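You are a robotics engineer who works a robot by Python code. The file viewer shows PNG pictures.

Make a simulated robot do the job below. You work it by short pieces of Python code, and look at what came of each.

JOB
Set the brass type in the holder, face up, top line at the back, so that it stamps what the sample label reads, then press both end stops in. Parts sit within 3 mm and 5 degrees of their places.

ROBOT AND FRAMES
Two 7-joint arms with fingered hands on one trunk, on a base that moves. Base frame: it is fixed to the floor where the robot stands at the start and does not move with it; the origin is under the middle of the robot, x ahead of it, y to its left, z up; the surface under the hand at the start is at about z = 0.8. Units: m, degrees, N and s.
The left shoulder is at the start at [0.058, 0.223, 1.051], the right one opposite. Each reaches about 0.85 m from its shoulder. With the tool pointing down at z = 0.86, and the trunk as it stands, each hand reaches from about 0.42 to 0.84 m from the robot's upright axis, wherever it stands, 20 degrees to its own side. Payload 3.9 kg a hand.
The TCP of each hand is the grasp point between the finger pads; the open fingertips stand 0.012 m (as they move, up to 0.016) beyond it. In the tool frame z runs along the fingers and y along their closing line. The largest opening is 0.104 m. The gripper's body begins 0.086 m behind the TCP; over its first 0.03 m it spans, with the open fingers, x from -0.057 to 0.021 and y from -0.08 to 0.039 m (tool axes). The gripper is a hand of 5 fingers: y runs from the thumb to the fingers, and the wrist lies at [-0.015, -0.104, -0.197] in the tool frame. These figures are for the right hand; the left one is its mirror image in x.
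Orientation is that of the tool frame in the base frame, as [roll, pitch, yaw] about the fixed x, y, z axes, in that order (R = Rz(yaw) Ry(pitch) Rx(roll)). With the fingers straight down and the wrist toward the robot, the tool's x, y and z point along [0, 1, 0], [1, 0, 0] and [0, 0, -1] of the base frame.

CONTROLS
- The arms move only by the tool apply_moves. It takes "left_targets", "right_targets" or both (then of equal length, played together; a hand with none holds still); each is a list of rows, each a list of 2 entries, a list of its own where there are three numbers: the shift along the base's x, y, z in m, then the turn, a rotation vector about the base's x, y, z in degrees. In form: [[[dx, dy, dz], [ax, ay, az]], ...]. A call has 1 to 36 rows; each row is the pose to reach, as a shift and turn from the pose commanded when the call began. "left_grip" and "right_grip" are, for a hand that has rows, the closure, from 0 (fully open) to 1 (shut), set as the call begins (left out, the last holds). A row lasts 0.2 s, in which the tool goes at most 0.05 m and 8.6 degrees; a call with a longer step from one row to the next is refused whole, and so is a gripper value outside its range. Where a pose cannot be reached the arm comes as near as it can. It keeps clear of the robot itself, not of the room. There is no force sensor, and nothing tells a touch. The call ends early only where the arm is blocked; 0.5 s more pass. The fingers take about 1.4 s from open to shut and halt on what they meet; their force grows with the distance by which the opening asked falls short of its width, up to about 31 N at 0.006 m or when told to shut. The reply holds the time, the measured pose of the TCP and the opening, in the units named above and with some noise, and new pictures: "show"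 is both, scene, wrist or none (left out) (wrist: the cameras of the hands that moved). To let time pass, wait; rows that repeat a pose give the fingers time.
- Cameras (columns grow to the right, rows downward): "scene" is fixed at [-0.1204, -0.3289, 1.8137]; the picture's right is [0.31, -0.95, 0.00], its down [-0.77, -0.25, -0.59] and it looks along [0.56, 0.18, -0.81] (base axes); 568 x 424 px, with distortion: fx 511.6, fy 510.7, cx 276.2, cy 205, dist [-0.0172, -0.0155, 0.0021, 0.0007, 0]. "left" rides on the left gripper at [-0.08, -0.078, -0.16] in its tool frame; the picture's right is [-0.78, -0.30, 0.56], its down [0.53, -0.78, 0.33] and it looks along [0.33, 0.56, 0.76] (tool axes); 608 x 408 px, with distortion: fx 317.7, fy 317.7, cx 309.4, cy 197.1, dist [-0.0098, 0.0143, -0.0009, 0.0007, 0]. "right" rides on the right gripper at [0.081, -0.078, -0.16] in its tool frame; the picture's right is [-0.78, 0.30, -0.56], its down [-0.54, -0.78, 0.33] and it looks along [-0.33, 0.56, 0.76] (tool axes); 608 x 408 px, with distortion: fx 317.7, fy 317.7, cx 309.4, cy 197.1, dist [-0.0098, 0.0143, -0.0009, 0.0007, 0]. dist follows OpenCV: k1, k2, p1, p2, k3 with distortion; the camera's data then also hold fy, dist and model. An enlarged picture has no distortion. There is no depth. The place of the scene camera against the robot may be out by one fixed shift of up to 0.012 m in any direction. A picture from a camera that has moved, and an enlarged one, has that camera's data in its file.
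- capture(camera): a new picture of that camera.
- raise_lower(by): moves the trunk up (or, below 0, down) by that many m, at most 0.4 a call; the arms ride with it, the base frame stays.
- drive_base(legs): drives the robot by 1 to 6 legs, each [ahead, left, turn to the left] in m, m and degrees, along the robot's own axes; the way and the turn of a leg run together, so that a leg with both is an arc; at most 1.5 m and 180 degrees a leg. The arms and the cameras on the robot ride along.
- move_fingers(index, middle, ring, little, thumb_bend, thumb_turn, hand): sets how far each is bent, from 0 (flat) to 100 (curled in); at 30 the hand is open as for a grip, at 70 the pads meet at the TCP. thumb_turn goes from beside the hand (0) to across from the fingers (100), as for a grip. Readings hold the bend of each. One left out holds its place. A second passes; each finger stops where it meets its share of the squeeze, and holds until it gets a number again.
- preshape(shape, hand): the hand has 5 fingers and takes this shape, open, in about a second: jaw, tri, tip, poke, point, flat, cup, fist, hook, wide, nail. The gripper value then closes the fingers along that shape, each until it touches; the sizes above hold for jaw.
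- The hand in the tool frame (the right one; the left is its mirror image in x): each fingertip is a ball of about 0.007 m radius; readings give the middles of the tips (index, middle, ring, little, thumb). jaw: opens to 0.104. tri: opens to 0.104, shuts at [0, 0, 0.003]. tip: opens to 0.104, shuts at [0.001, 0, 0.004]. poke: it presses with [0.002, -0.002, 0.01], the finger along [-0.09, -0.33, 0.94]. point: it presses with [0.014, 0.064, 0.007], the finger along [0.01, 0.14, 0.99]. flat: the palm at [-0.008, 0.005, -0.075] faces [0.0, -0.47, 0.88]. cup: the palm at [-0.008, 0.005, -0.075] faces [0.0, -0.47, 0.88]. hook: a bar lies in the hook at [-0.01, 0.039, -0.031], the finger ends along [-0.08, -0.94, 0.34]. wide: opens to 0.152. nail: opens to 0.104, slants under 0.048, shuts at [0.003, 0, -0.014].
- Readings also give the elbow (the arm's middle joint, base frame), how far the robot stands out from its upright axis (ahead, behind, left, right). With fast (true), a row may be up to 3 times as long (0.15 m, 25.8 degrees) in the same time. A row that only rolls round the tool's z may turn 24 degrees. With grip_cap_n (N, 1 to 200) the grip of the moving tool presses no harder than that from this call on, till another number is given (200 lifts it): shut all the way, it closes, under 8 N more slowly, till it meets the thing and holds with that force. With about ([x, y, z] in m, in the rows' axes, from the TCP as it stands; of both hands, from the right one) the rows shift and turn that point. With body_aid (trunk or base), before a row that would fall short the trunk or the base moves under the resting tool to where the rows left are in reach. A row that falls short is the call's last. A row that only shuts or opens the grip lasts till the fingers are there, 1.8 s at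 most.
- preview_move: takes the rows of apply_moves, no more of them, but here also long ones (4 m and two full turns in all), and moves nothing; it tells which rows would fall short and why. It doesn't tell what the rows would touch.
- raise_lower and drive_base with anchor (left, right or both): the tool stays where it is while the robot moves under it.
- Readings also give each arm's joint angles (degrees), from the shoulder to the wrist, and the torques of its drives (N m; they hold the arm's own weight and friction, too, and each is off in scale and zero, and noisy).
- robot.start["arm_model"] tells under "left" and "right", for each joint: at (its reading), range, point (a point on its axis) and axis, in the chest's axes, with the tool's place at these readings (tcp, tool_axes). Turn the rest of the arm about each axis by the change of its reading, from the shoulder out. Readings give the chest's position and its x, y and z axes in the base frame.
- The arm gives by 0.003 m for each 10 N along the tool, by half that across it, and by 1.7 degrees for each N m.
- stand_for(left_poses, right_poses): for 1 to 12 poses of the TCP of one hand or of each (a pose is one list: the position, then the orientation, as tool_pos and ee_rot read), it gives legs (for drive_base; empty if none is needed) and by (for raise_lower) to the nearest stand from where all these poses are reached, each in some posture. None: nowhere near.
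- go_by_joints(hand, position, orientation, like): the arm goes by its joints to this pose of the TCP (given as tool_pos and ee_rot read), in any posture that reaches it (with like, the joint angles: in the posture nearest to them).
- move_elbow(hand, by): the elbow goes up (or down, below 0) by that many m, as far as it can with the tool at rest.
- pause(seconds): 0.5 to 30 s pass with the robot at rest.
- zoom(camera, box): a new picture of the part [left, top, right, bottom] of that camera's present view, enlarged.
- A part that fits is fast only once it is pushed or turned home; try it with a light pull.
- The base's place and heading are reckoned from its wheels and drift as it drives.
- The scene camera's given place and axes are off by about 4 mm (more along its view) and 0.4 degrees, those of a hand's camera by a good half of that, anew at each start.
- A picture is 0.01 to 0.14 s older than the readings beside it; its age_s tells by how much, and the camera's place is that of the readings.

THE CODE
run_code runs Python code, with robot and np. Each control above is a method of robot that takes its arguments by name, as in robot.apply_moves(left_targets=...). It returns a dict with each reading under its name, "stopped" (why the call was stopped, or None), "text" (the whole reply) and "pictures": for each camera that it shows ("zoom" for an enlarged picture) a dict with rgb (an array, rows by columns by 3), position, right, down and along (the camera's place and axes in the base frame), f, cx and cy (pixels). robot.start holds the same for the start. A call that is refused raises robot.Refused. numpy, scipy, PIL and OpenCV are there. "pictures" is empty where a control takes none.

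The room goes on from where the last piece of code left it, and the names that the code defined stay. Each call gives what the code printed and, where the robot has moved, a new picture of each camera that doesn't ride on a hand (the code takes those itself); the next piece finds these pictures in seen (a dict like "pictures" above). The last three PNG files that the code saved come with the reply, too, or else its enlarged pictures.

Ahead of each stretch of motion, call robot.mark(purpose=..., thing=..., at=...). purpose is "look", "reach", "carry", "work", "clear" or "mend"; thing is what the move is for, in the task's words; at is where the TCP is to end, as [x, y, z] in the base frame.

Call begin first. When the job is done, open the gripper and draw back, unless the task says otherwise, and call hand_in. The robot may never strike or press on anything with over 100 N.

Request:
begin()

```text
The code runs in /workdir/runs/start0.
time_s: 0.0
left_tool_pos: [0.5019, -0.0483, 1.0559]
left_ee_rot: [179.9, -0.2, 90.0]
left_width: 0.1037
left_shape: jaw
left_bend: [30.0, 30.0, 30.0, 30.0, 30.0, 97.0]
left_fingertips: [[-0.0057, 0.0578, 0.0033], [0.0105, 0.0598, 0.0039], [0.0291, 0.0602, 0.0003], [0.0433, 0.0575, -0.0189], [0.0004, -0.0589, 0.0015]]
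left_joint angles: [105.6, 4.3, -58.4, 92.7, 56.4, -115.8, 71.7]
left_joint torques: [16.41, 1.43, 4.97, 2.65, -0.7, 0.09, -0.02]
left_elbow: [0.382, 0.2294, 1.0949]
right_tool_pos: [0.3597, -0.4835, 1.0906]
right_ee_rot: [-180.0, -0.2, 90.0]
right_width: 0.1037
right_shape: jaw
right_bend: [30.0, 30.0, 30.0, 30.0, 30.0, 97.0]
right_fingertips: [[0.0064, 0.0575, 0.0032], [-0.0111, 0.0593, 0.0036], [-0.0285, 0.0593, 0.0002], [-0.0429, 0.0571, -0.0186], [0.0003, -0.0589, 0.0015]]
right_joint angles: [53.8, 115.7, -14.6, 106.8, 112.9, -76.9, 9.0]
right_joint torques: [2.53, 9.1, 5.81, -2.7, -0.14, 0.96, -0.24]
right_elbow: [-0.0259, -0.5214, 1.1632]
trunk travel left (down, up): [-0.175, 0.216]
robot x, y, heading: [0.0001, 0.0033, -0.1]
stands out: [0.578, 0.422, 0.289, 0.596]
chest position: [0.0236, -0.0067, 1.0563]
chest axes: [[0.9852, 0.001, -0.1717], [0.0001, 1.0, 0.0064], [0.1717, -0.0063, 0.9851]]
at 0 s; pictures: scene
```

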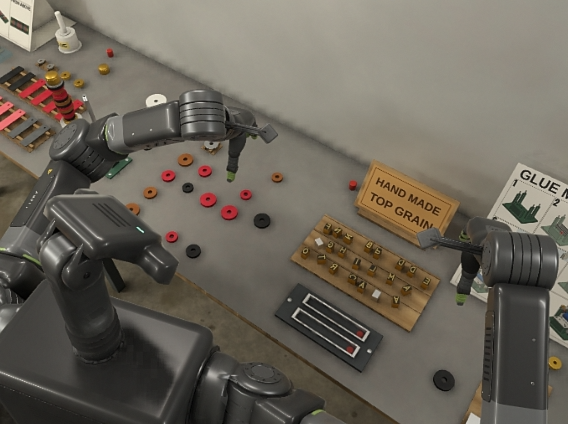

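```python
from PIL import Image
import cv2
print(robot.start.keys())
print(robot.start['arm_model'])
def save(p,name):
    Image.fromarray(p['rgb']).save(name)
z1=robot.zoom(camera='scene',box=[280,205,450,335])
print(z1['text'])
z2=robot.zoom(camera='scene',box=[270,275,390,375])
z3=robot.zoom(camera='scene',box=[345,155,465,255])
for i,z in enumerate([z1,z2,z3]):
    p=z['pictures']['zoom']; save(p,f'z{i}.png'); print({k:v for k,v in p.items() if k!='rgb'},p['rgb'].shape)
```

```text
dict_keys(['stopped', 'text', 'time_s', 'left_tool_pos', 'left_ee_rot', 'left_width', 'left_shape', 'left_bend', 'left_fingertips', 'left_joint angles', 'left_joint torques', 'left_elbow', 'right_tool_pos', 'right_ee_rot', 'right_width', 'right_shape', 'right_bend', 'right_fingertips', 'right_joint angles', 'right_joint torques', 'right_elbow', 'trunk travel left (down, up)', 'robot x, y, heading', 'stands out', 'chest position', 'chest axes', 'pictures', 'arm_model'])
{'left': {'at': [105.55, 4.28, -58.41, 92.73, 56.43, -115.83, 71.69], 'range': [[-66.0, 170.0], [-23.0, 147.0], [-147.0, 147.0], [2.0, 144.0], [-164.0, 164.0], [-115.0, 115.0], [-172.0, 172.0]], 'point': [[0.0347, 0.1602, -0.0015], [0.0348, 0.2298, -0.002], [0.1291, 0.2372, 0.0248], [0.3474, 0.2375, 0.0976], [0.3541, 0.1561, 0.1532], [0.3277, -0.0184, 0.2587], [0.368, -0.0189, 0.2213]], 'axis': [[-0.0011, -1.0, 0.0063], [-0.2731, 0.0063, 0.962], [-0.9594, -0.0754, -0.2719], [0.2697, -0.5278, -0.8054], [0.1283, 0.8487, -0.5131], [-0.646, -0.321, -0.6925], [-0.7332, 0.0086, 0.68]], 'slides': [False, False, False, False, False, False, False], 'tcp': [0.4653, -0.0356, 0.0832], 'tool_axes': [[0.0013, 0.9999, -0.0111], [0.9843, 0.0007, 0.1763], [0.1763, -0.0112, -0.9843]]}, 'right': {'at': [53.77, 115.75, -14.58, 106.79, 112.87,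 -76.9, 9.02], 'range': [[-66.0, 170.0], [-23.0, 147.0], [-147.0, 147.0], [2.0, 144.0], [-164.0, 164.0], [-115.0, 115.0], [-172.0, 172.0]], 'point': [[0.0344, -0.1468, 0.0004], [0.0343, -0.2163, 0.0008], [-0.0004, -0.3047, 0.0265], [-0.0662, -0.5129, 0.0992], [0.0108, -0.5154, 0.161], [0.1797, -0.4829, 0.2738], [0.22, -0.4834, 0.2363]], 'axis': [[-0.0011, -1.0, 0.0063], [-0.5869, -0.0044, -0.8097], [-0.3527, -0.8987, 0.2606], [-0.5576, 0.4255, 0.7127], [0.8213, 0.158, 0.5482], [0.1055, -0.9864, 0.1262], [0.7322, -0.0088, -0.681]], 'slides': [False, False, False, False, False, False, False], 'tcp': [0.3171, -0.4701, 0.0977], 'tool_axes': [[0.0013, 0.9999, -0.0115], [0.9846, 0.0007, 0.1749], [0.1749, -0.0115, -0.9845]]}}
3.23 times; it has an f, cx and cy of its own
{'position': array([-0.1204, -0.3289,  1.8137]), 'right': array([ 0.3081, -0.9513,  0.    ]), 'down': array([-0.7702, -0.2495, -0.587 ]), 'along': array([ 0.5585,  0.1809, -0.8096]), 'f': 1652.3, 'cx': -3.3, 'cy': 0.1, 'age_s': 0.023} (421, 568, 3)
{'position': array([-0.1204, -0.3289,  1.8137]), 'right': array([ 0.3081, -0.9513,  0.    ]), 'down': array([-0.7702, -0.2495, -0.587 ]), 'along': array([ 0.5585,  0.1809, -0.8096]), 'f': 2147.3, 'cx': 58.0, 'cy': -294.1, 'age_s': 0.023} (421, 568, 3)
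{'position': array([-0.1204, -0.3289,  1.8137]), 'right': array([ 0.3081, -0.9513,  0.    ]), 'down': array([-0.7702, -0.2495, -0.587 ]), 'along': array([ 0.5585,  0.1809, -0.8096]), 'f': 2145.5, 'cx': -257.2, 'cy': 211.2, 'age_s': 0.023} (421, 568, 3)
at 0 s; pictures: z0.png, z1.png, z2.png
```

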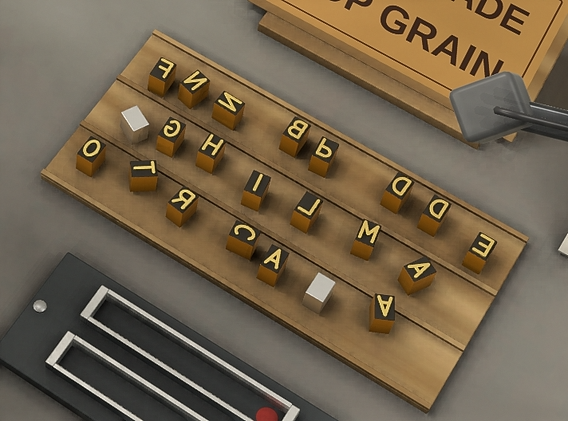

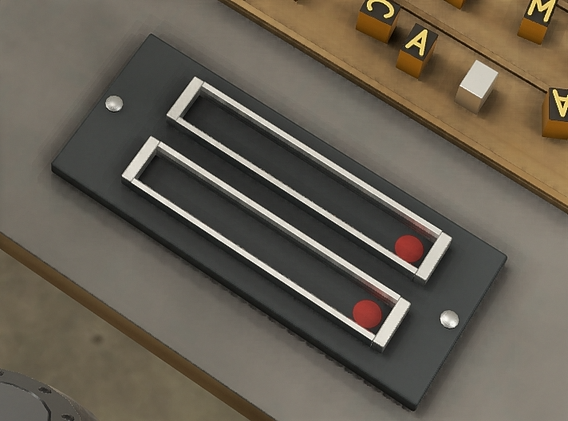

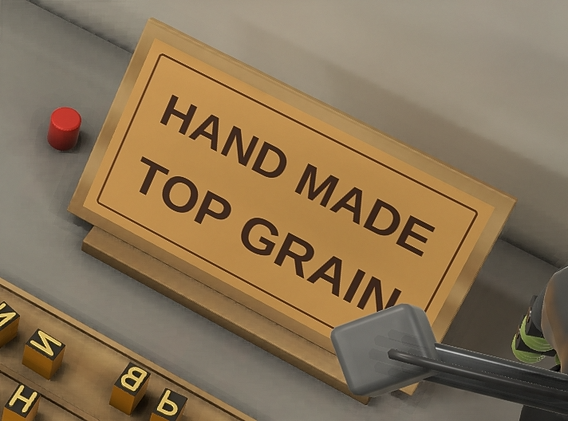

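```python
Z={}
def zz(name,box,cam='scene'):
    r=robot.zoom(camera=cam,box=box); p=r['pictures']['zoom']; Z[name]=p; return p
a=zz('h1',[315,310,390,366]); b=zz('h2',[275,280,350,336]); c=zz('t1',[290,210,380,277])
def up(p,name,s=2):
    im=cv2.resize(p['rgb'],None,fx=s,fy=s,interpolation=cv2.INTER_CUBIC); Image.fromarray(im).save(name)
up(a,'z0.png');up(b,'z1.png');up(c,'z2.png')
for k in Z: print(k,Z[k]['f'],Z[k]['cx'],Z[k]['cy'])
```

```text
h1 3835.6 -288.4 -788.4
h2 3841.3 11.5 -563.8
t1 3211.5 -85.1 -31.2
at 0 s; pictures: z0.png, z1.png, z2.png
```

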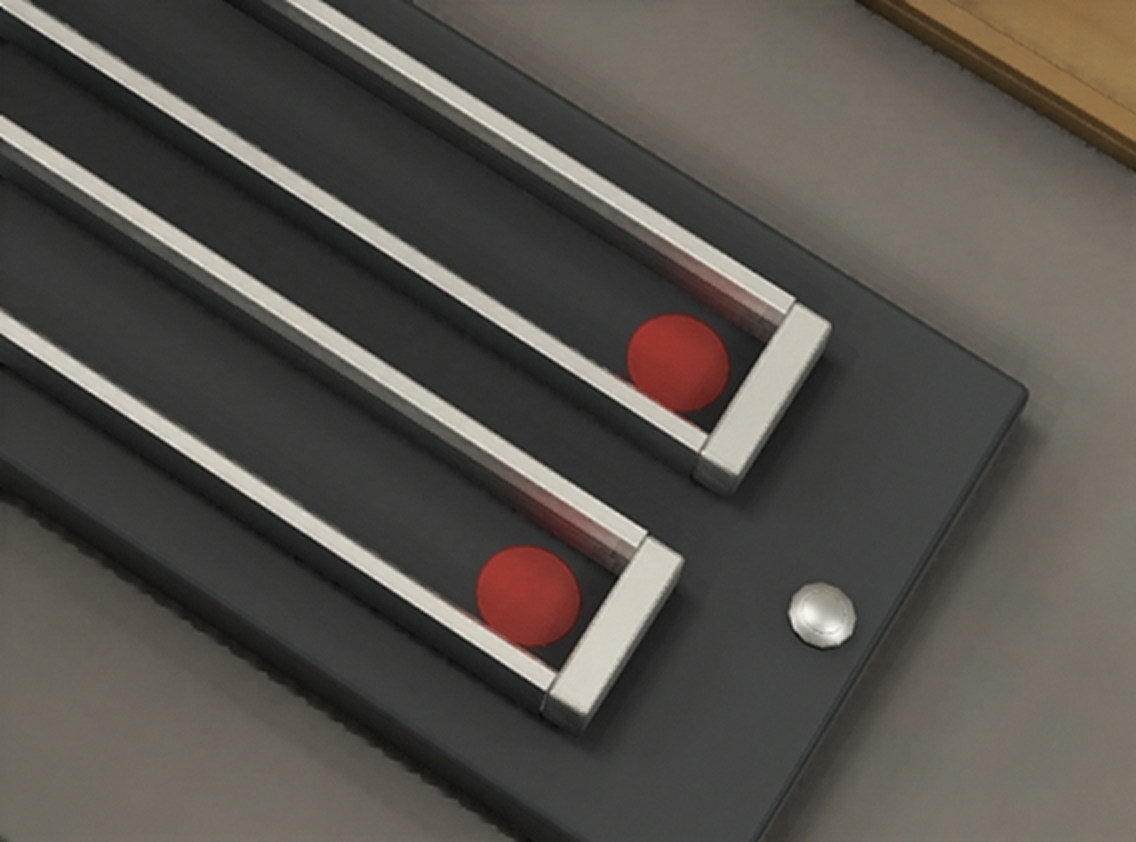

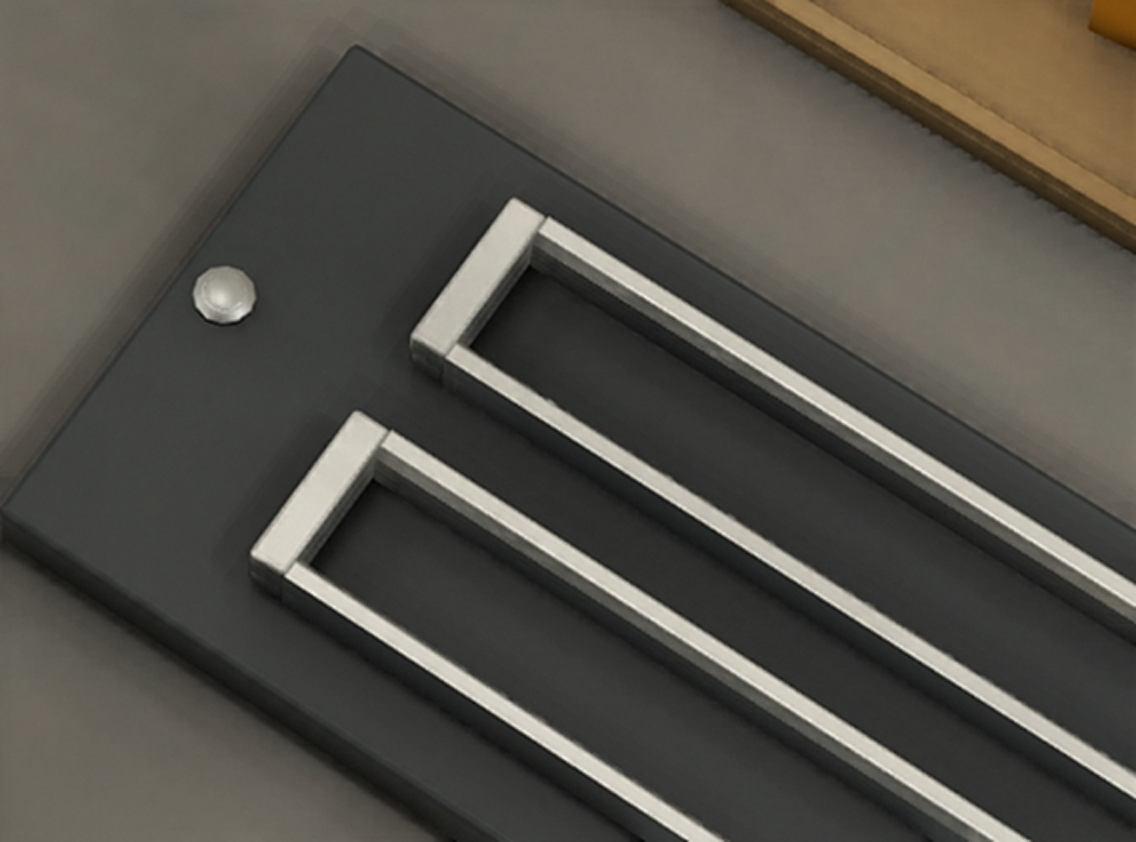

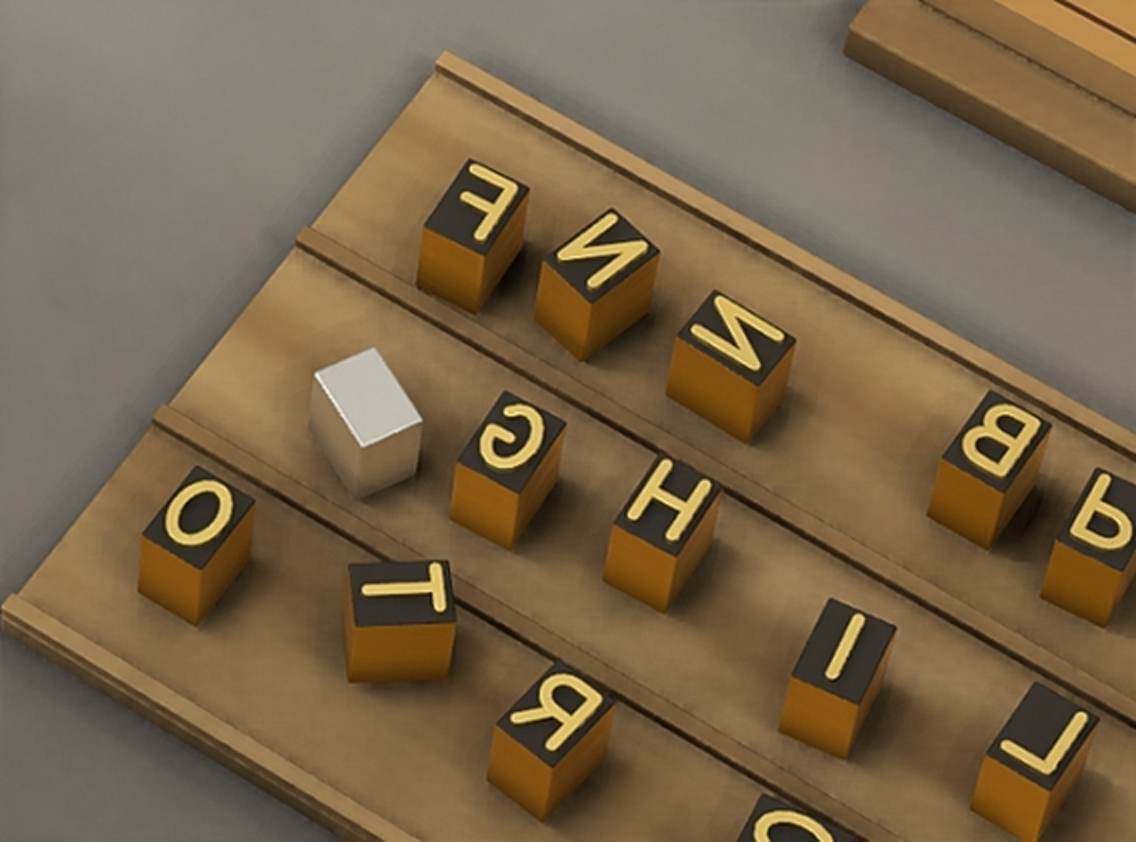

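```python
R0=robot.capture(camera='right')['pictures']['right']; L0=robot.capture(camera='left')['pictures']['left']
up(R0,'z0.png');up(L0,'z1.png')
for p in (R0,L0): print({k:v for k,v in p.items() if k!='rgb'})
print({k:v for k,v in robot.start['pictures']['scene'].items() if k!='rgb'})
```

```text
{'position': array([ 0.2817, -0.4052,  1.2504]), 'right': array([ 0.2969, -0.7767,  0.5554]), 'down': array([-0.7774, -0.5344, -0.3319]), 'along': array([ 0.5546, -0.3332, -0.7624]), 'f': 317.7, 'cx': 309.4, 'cy': 197.1, 'fy': 317.7, 'dist': array([-0.0098,  0.0143, -0.0009,  0.0007,  0.    ]), 'model': 'radial', 'age_s': 0.017}
{'position': array([ 0.425 , -0.1306,  1.2174]), 'right': array([-0.2962, -0.7758, -0.5571]), 'down': array([-0.7767,  0.535 , -0.3323]), 'along': array([ 0.5559,  0.3343, -0.761 ]), 'f': 317.7, 'cx': 309.4, 'cy': 197.1, 'fy': 317.7, 'dist': array([-0.0098,  0.0143, -0.0009,  0.0007,  0.    ]), 'model': 'radial', 'age_s': 0.026}
{'position': array([-0.1204, -0.3289,  1.8137]), 'right': array([ 0.3081, -0.9513,  0.    ]), 'down': array([-0.7702, -0.2495, -0.587 ]), 'along': array([ 0.5585,  0.1809, -0.8096]), 'f': 511.6, 'cx': 276.2, 'cy': 205.0, 'fy': 510.7, 'dist': array([-0.0172, -0.0155,  0.0021,  0.0007,  0.    ]), 'model': 'radial', 'age_s': 0.023}
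at 0 s; pictures: z0.png, z1.png
```

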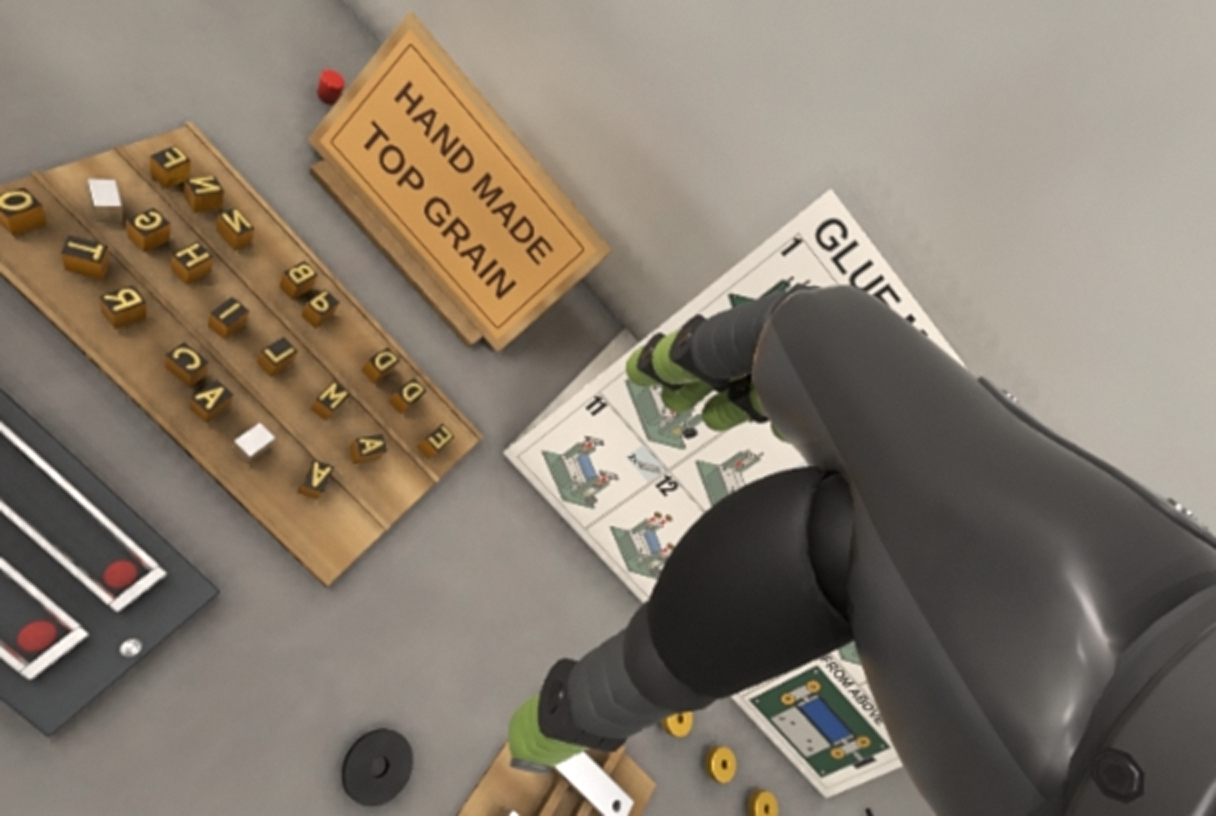

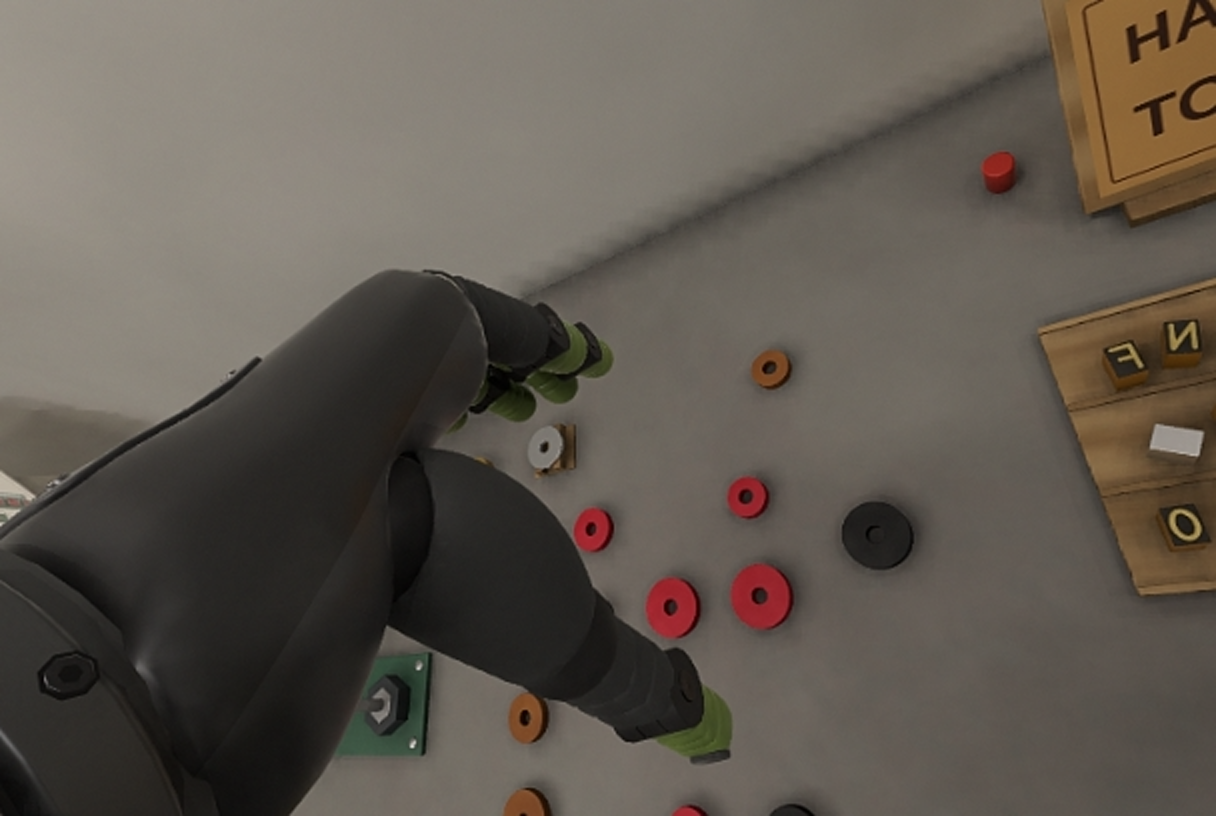

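```python
def proj(p,X):
    X=np.asarray(X,float); d=X-p['position']
    # orthonormalise
    z=d@p['along']; x=d@p['right']/z; y=d@p['down']/z
    if 'dist' in p and p['dist'] is not None:
        k1,k2,p1,p2,k3=p['dist']; r2=x*x+y*y; s=1+k1*r2+k2*r2*r2+k3*r2**3
        x,y=x*s+2*p1*x*y+p2*(r2+2*x*x), y*s+p1*(r2+2*y*y)+2*p2*x*y
    return np.stack([p['f']*x+p['cx'],p.get('fy',p['f'])*y+p['cy']],-1)
def ray(p,uv):
    uv=np.asarray(uv,float)
    x=(uv[0]-p['cx'])/p['f']; y=(uv[1]-p['cy'])/p.get('fy',p['f'])
    if 'dist' in p and p['dist'] is not None:
        q=cv2.undistortPoints(np.array([[[x,y]]]),np.eye(3),np.array(p['dist']))[0,0]; x,y=q
    d=p['along']+x*p['right']+y*p['down']; return d/np.linalg.norm(d)
def onz(p,uv,z):
    d=ray(p,uv); return p['position']+d*(z-p['position'][2])/d[2]
def tri(obs):
    A=np.zeros((3,3));b=np.zeros(3)
    for p,uv in obs:
        d=ray(p,uv);M=np.eye(3)-np.outer(d,d);A+=M;b+=M@p['position']
    X=np.linalg.solve(A,b)
    res=[np.linalg.norm(np.cross(X-p['position'],ray(p,uv))) for p,uv in obs]
    return X,res
def rect(p,z,xr,yr,res=0.00025):
    # top-down: up = +x, right = -y
    xs=np.arange(xr[1],xr[0],-res); ys=np.arange(yr[1],yr[0],-res)
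    Xg,Yg=np.meshgrid(xs,ys,indexing='ij')
    P=np.stack([Xg,Yg,np.full_like(Xg,z)],-1)
    uv=proj(p,P).astype(np.float32)
    return cv2.remap(p['rgb'],uv[...,0],uv[...,1],cv2.INTER_CUBIC)
def grid(im,xr,yr,res,step=0.01):
    im=im.copy()
    for x in np.arange(np.ceil(xr[0]/step)*step,xr[1],step):
        r=int(round((xr[1]-x)/res)); cv2.line(im,(0,r),(8,r),(0,255,255),1); cv2.putText(im,f'{x*1000:.0f}',(10,r+4),0,0.35,(0,255,255),1)
    for y in np.arange(np.ceil(yr[0]/step)*step,yr[1],step):
        c=int(round((yr[1]-y)/res)); cv2.line(im,(c,0),(c,8),(0,255,255),1); cv2.putText(im,f'{y*1000:.0f}',(c-14,20),0,0.33,(0,255,255),1)
    return im
zz('r_t1',[0,55,140,170],'right'); zz('r_t2',[75,150,245,270],'right'); zz('r_h',[0,255,120,370],'right'); zz('l_t',[505,135,608,300],'left')
zz('t2',[345,240,435,320]); zz('tray',[283,205,447,335]); zz('hold',[270,275,390,375])
up(Z['r_t1'],'z0.png');up(Z['r_h'],'z1.png');up(Z['l_t'],'z2.png')
```

```text
at 0 s; pictures: z0.png, z1.png, z2.png
```

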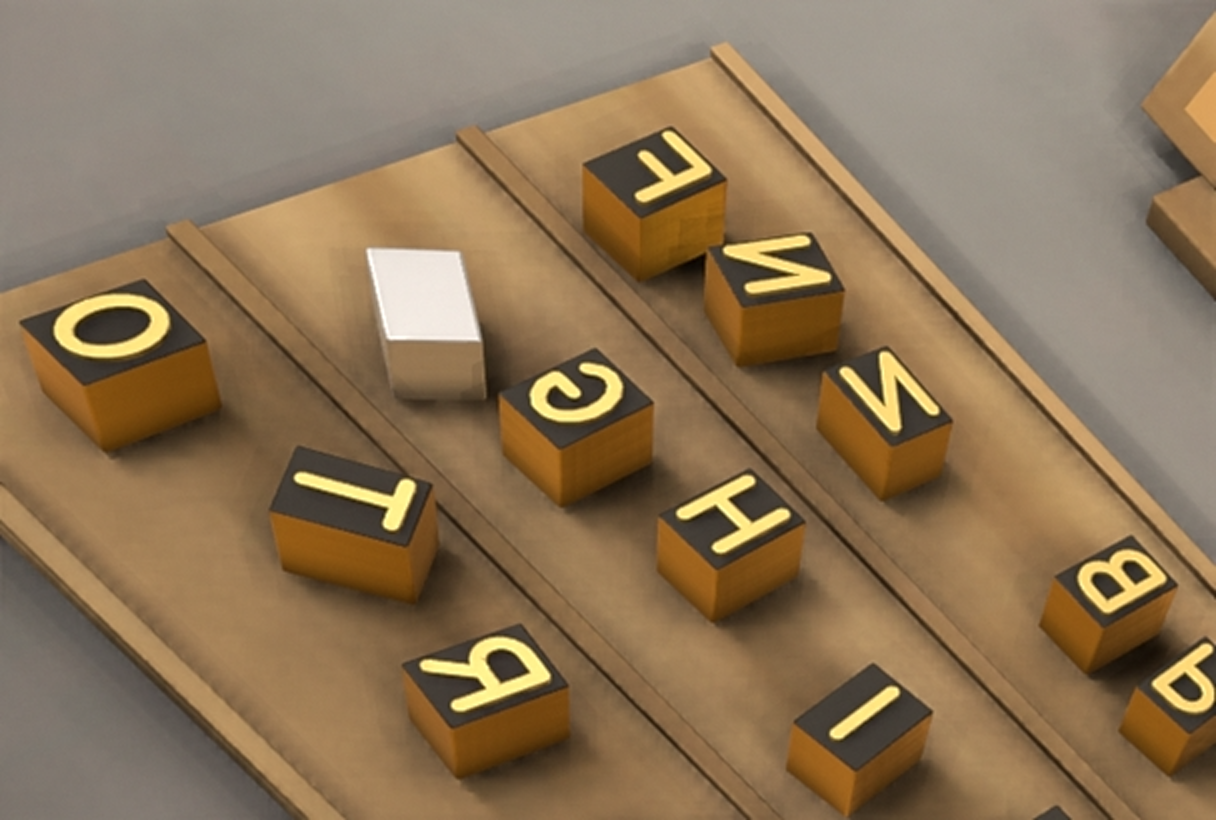

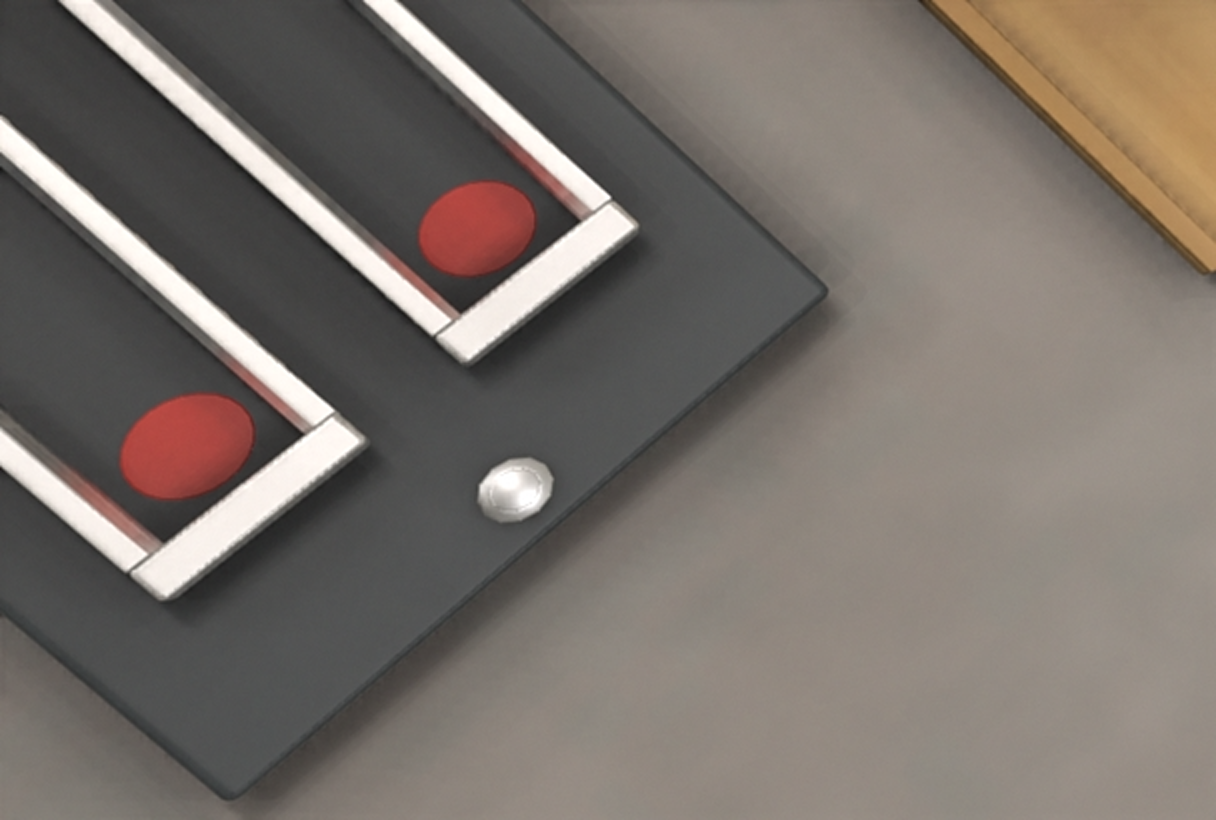

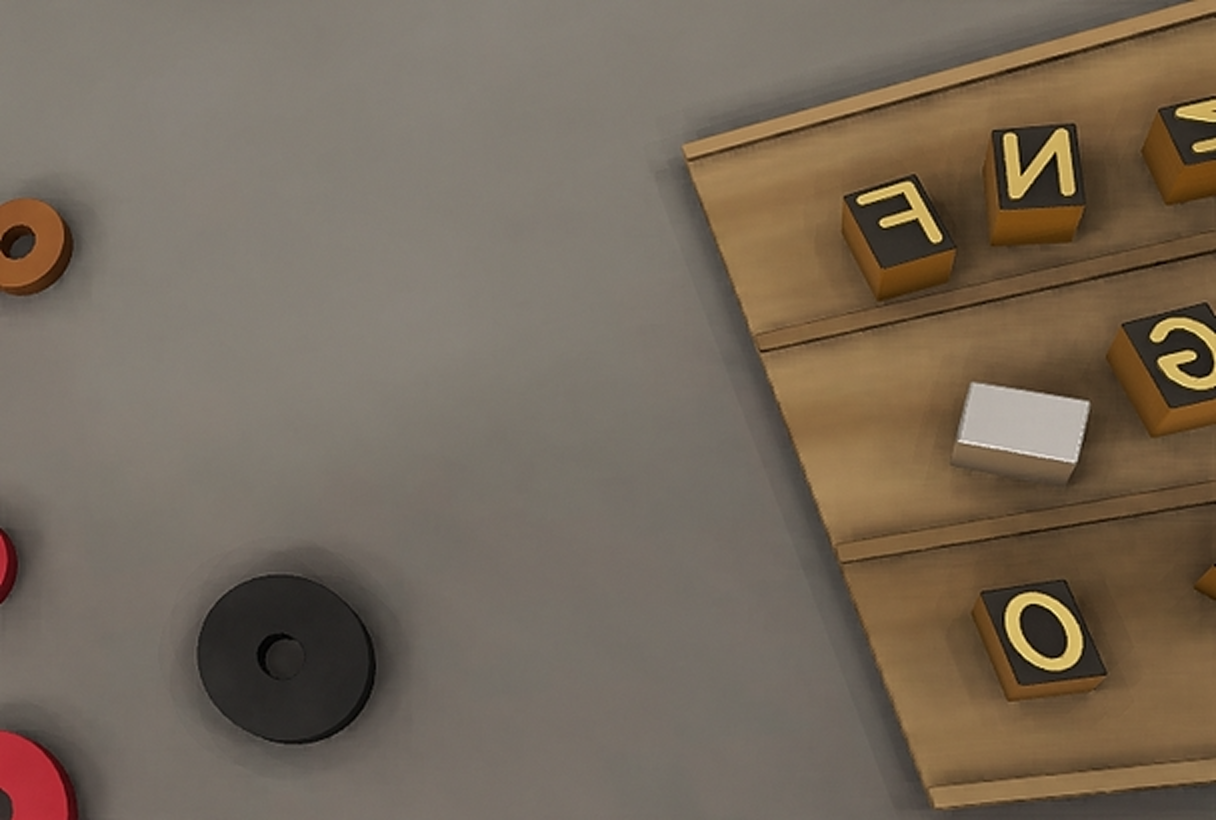

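```python
h=lambda u:((u[0]+.5)/2-.5,(u[1]+.5)/2-.5)
S=[(446,52),(198,466),(255,498),(197,571),(139,538),(373,348),(421,420),(363,446),(314,375),(471,159),(529,189),(478,256),(421,226)]
Rr=[(728,43),(145,280),(206,342),(84,386),(21,321),(461,250),(481,341),(385,338),(367,248),(673,127),(727,180),(637,218),(583,163)]
Ll=[(683,146),(979,592),(1065,579),(1106,676),(1019,686),(971,382),(1089,401),(1076,461),(957,442),(916,174),(956,250),(882,268),(843,196)]
np.set_printoptions(precision=4,suppress=True,linewidth=160)
for s,r,l in zip(S,Rr,Ll):
    X,res=tri([(Z['r_t1'],h(r)),(Z['l_t'],h(l))])
    print(X,np.array(res)*1000,onz(Z['t1'],h(s),X[2])-X)
# bottom corner of O front right
X,res=tri([(Z['r_t1'],h((109,451))),(Z['l_t'],h((1090,691)))]);print(X,res)
X,res=tri([(Z['r_t1'],h((642,280))),(Z['l_t'],h((878,300)))]);print(X,res)
```

```text
[ 0.5901 -0.2175  0.8053] [0.8111 0.8111] [-0.0042 -0.0065  0.    ]
[ 0.475  -0.1995  0.8225] [0.4247 0.4247] [-0.0029 -0.007   0.    ]
[ 0.4709 -0.2119  0.8231] [0.5045 0.5045] [-0.0024 -0.0063  0.    ]
[ 0.4539 -0.2063  0.8228] [0.1649 0.1649] [-0.0029 -0.0061  0.    ]
[ 0.458  -0.1942  0.8229] [0.1177 0.1177] [-0.0037 -0.0065  0.    ]
[ 0.5103 -0.2236  0.8219] [0.4582 0.4582] [-0.0039 -0.0063 -0.    ]
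[ 0.4976 -0.2361  0.8217] [0.5774 0.5774] [-0.0032 -0.006   0.    ]
[ 0.4886 -0.227   0.8224] [0.7763 0.7763] [-0.0031 -0.0066  0.    ]
[ 0.5014 -0.2145  0.8214] [0.4682 0.4682] [-0.0035 -0.0066  0.    ]
[ 0.5454 -0.2373  0.8401] [1.8307 1.8307] [-0.0056 -0.0008  0.    ]
[ 0.5408 -0.2412  0.827 ] [7.5157 7.5157] [ 0.0048 -0.0075  0.    ]
[ 0.5438 -0.2305  0.8057] [0.1597 0.1597] [-0.0014 -0.0112  0.    ]
[ 0.5475 -0.2266  0.8223] [8.9441 8.9441] [-0.0128 -0.0048  0.    ]
[ 0.4542 -0.2064  0.8028] [np.float64(8.343031321430509e-06), np.float64(8.343031321584999e-06)]
[ 0.5444 -0.2307  0.7847] [np.float64(0.0007090722724164103), np.float64(0.0007090722724163832)]
at 0 s; pictures: none, as the robot has not moved
```

```python
import copy
# scene correction (shift) estimated from hand cameras
def sc(p,sh=np.array([0.0032,0.0064,0.0])):
    q=dict(p); q['position']=p['position']+sh; return q
pairs={'backstopTR':((831,326),(638,226)),'backstopBR':((738,477),(466,363)),'frontTR':((683,561),(369,440)),'frontBR':((587,716),(166,600)),
'plateTR':((1029,391),(829,292)),'screw':((822,614),(515,489)),'ballB':((678,363),(477,228)),'ballF':((528,596),(187,446)),
'innerB_back':((783,314),(592,213)),'innerF_back':((635,550),(314,428))}
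for k,(s,r) in pairs.items():
    X,res=tri([(sc(Z['h1']),h(s)),(Z['r_h'],h(r))]);print(k,X,np.array(res)*1000)
def rect2(p,z,o,ang,ur,vr,res=0.0002):
    a=np.radians(ang); V=np.array([np.cos(a),np.sin(a),0]); U=np.array([np.sin(a),-np.cos(a),0])
    us=np.arange(ur[0],ur[1],res); vs=np.arange(vr[1],vr[0],-res)
    Vg,Ug=np.meshgrid(vs,us,indexing='ij')
    P=np.array([o[0],o[1],z])+Ug[...,None]*U+Vg[...,None]*V
    uv=proj(p,P).astype(np.float32)
    return cv2.remap(p['rgb'],uv[...,0],uv[...,1],cv2.INTER_CUBIC)
def grid2(im,ur,vr,res,step=0.01):
    im=im.copy()
    for v in np.arange(np.ceil(vr[0]/step)*step,vr[1],step):
        r=int(round((vr[1]-v)/res)); cv2.line(im,(0,r),(8,r),(0,255,255),1); cv2.putText(im,f'{v*1000:.0f}',(10,r+4),0,0.35,(0,255,255),1)
    for u in np.arange(np.ceil(ur[0]/step)*step,ur[1],step):
        c=int(round((u-ur[0])/res)); cv2.line(im,(c,0),(c,8),(0,255,255),1); cv2.putText(im,f'{u*1000:.0f}',(c-12,20),0,0.33,(0,255,255),1)
    return im
ur=(0.02,0.31);vr=(0.48,0.66)
im=rect2(sc(Z['tray']),0.8228,(0,0),-18,ur,vr,0.0002);Image.fromarray(grid2(im,ur,vr,0.0002)).save('z0.png')
ur=(0.04,0.28);vr=(0.35,0.49)
im=rect2(sc(Z['hold']),0.812,(0,0),-18,ur,vr,0.0002);Image.fromarray(grid2(im,ur,vr,0.0002)).save('z1.png')
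```

```text
backstopTR [ 0.324  -0.3806  0.8197] [0.3456 0.3456]
backstopBR [ 0.299  -0.373   0.8202] [0.3199 0.3199]
frontTR [ 0.2861 -0.3687  0.8183] [0.4606 0.4606]
frontBR [ 0.2611 -0.3611  0.8198] [0.3798 0.3798]
plateTR [ 0.327  -0.4087  0.8112] [0.4047 0.4047]
screw [ 0.287  -0.3881  0.8129] [0.3264 0.3264]
ballB [ 0.316  -0.3622  0.8114] [0.3043 0.3043]
ballF [ 0.2779 -0.3502  0.8114] [0.3311 0.3311]
innerB_back [ 0.3231 -0.3742  0.8207] [0.5617 0.5617]
innerF_back [ 0.2851 -0.3623  0.8196] [0.4636 0.4636]
at 0 s; pictures: z0.png, z1.png
```

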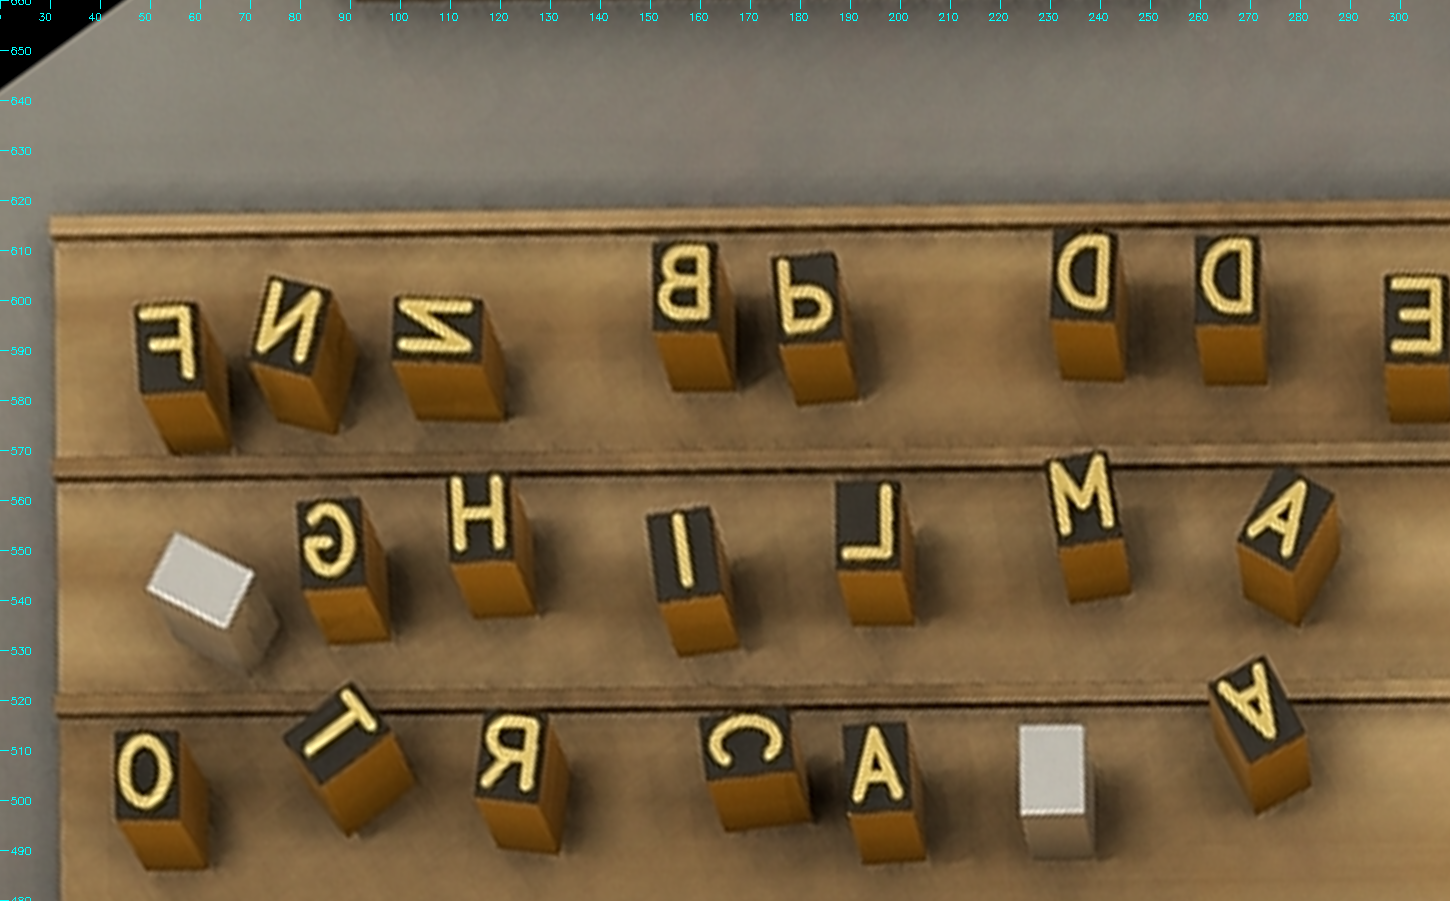

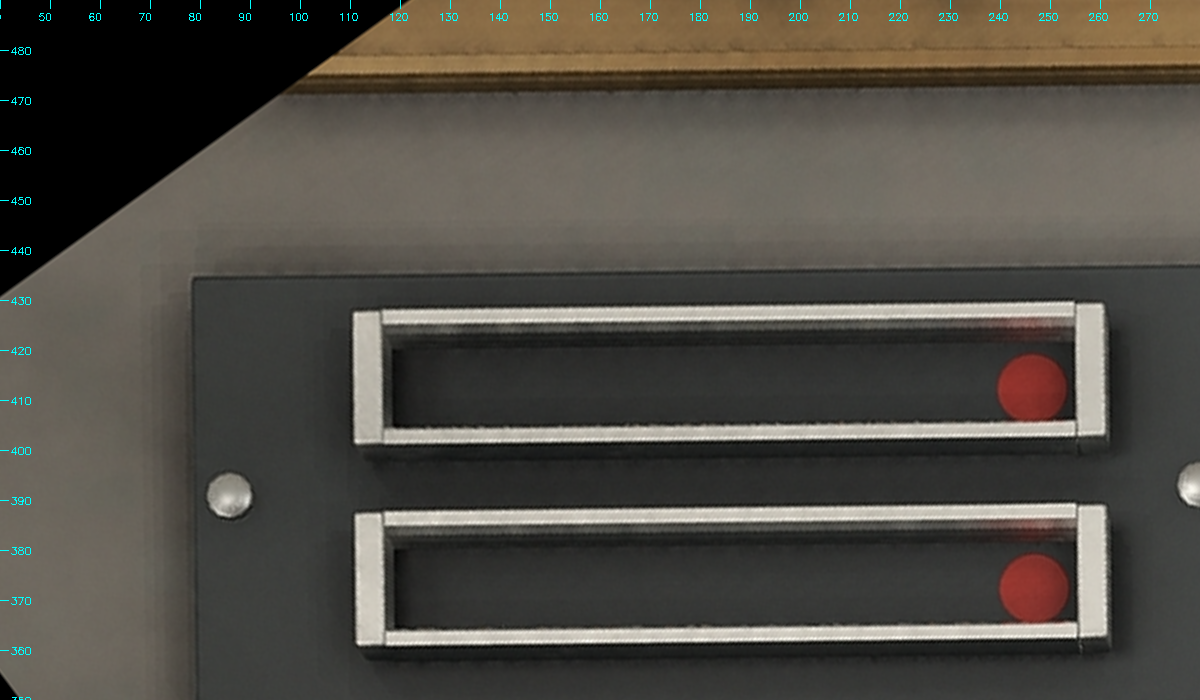

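```python
a=zz('s1',[0,0,190,142]); b=zz('s2',[100,110,300,260]); c=zz('s3',[400,160,568,424])
up(a,'z0.png');up(b,'z1.png');up(c,'z2.png')
```

```text
at 0 s; pictures: z0.png, z1.png, z2.png
```

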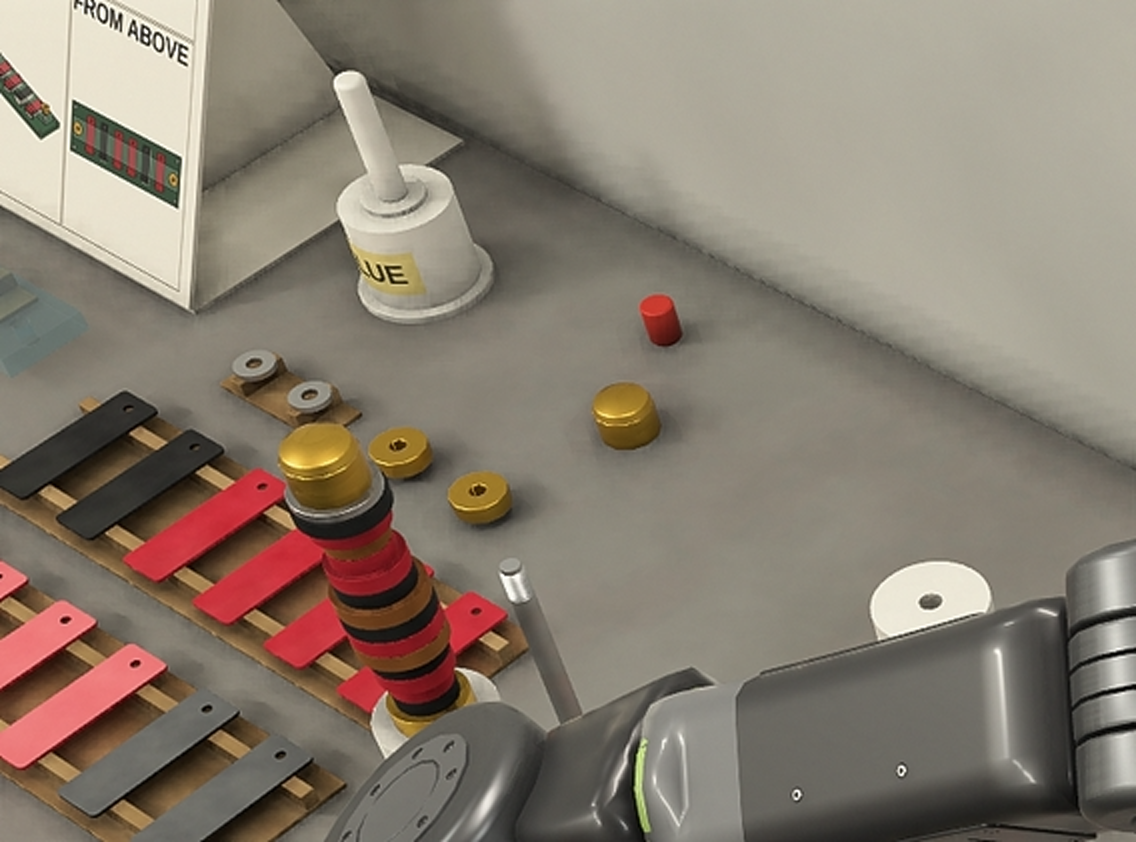

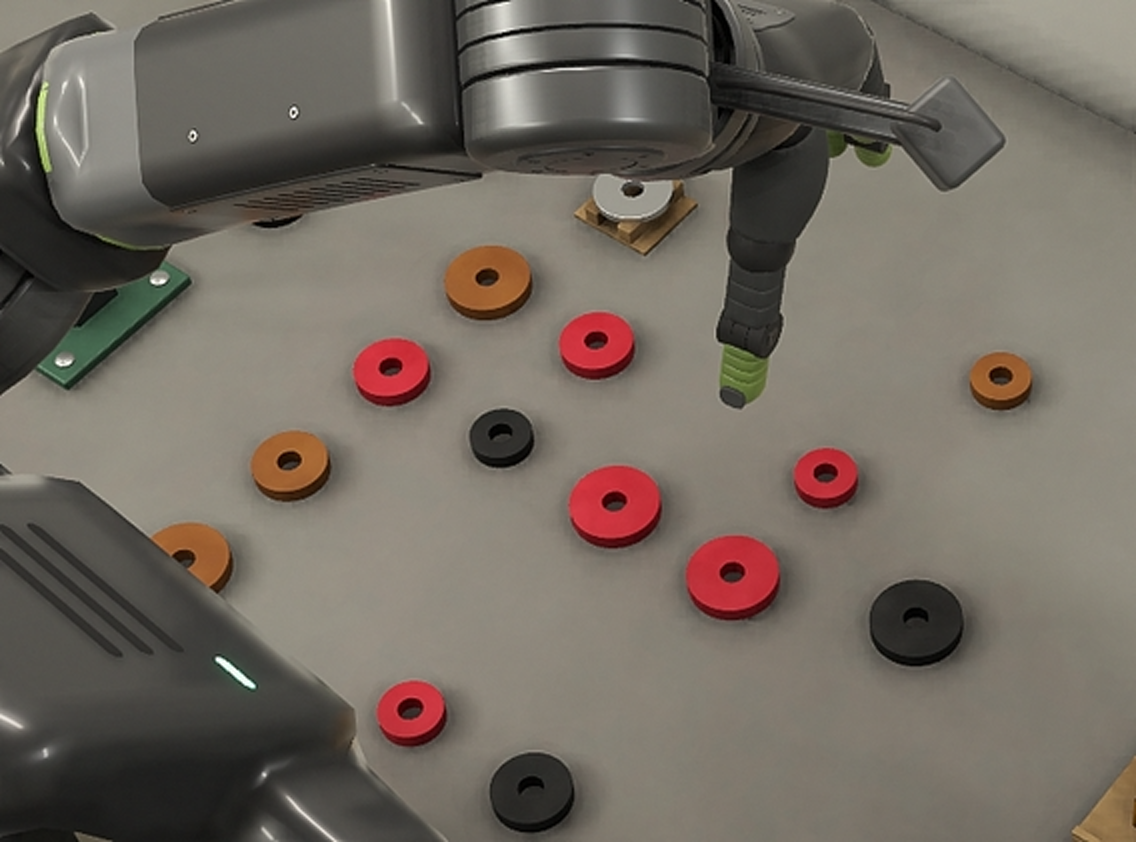

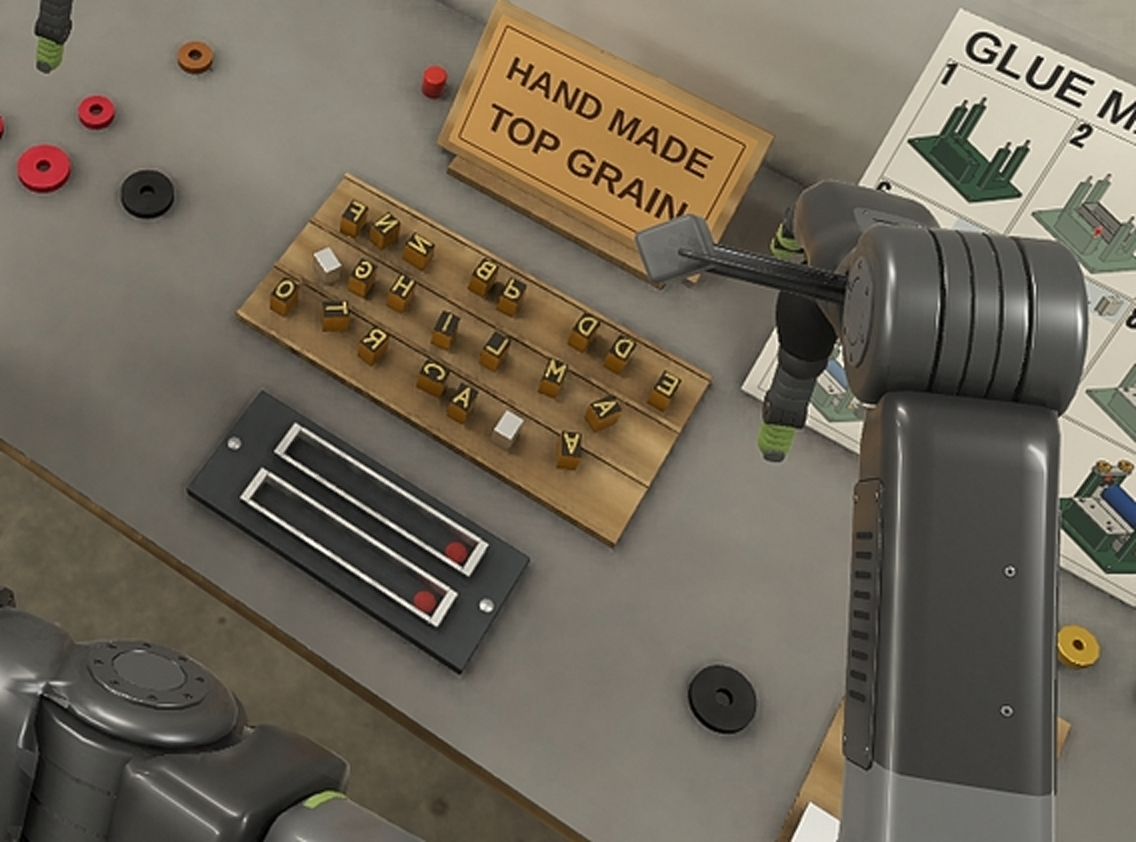

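```python
a=zz('p1',[320,160,390,212]); b=zz('p2',[76,28,146,80]); c=zz('p1l',[460,55,540,115],'left'); d=zz('p1r',[125,15,205,75],'right')
im=np.vstack([np.hstack([a['rgb'],b['rgb']]),np.hstack([c['rgb'][:410,:568],d['rgb'][:410,:568]])]); Image.fromarray(im).save('z0.png')
print(onz(sc(robot.start['pictures']['scene']),(110,52),0.81),onz(sc(robot.start['pictures']['scene']),(352.5,185),0.81))
print(c['rgb'].shape)
```

```text
[0.9781 0.5775 0.81  ] [ 0.6927 -0.2603  0.81  ]
(410, 608, 3)
at 0 s; pictures: z0.png
```

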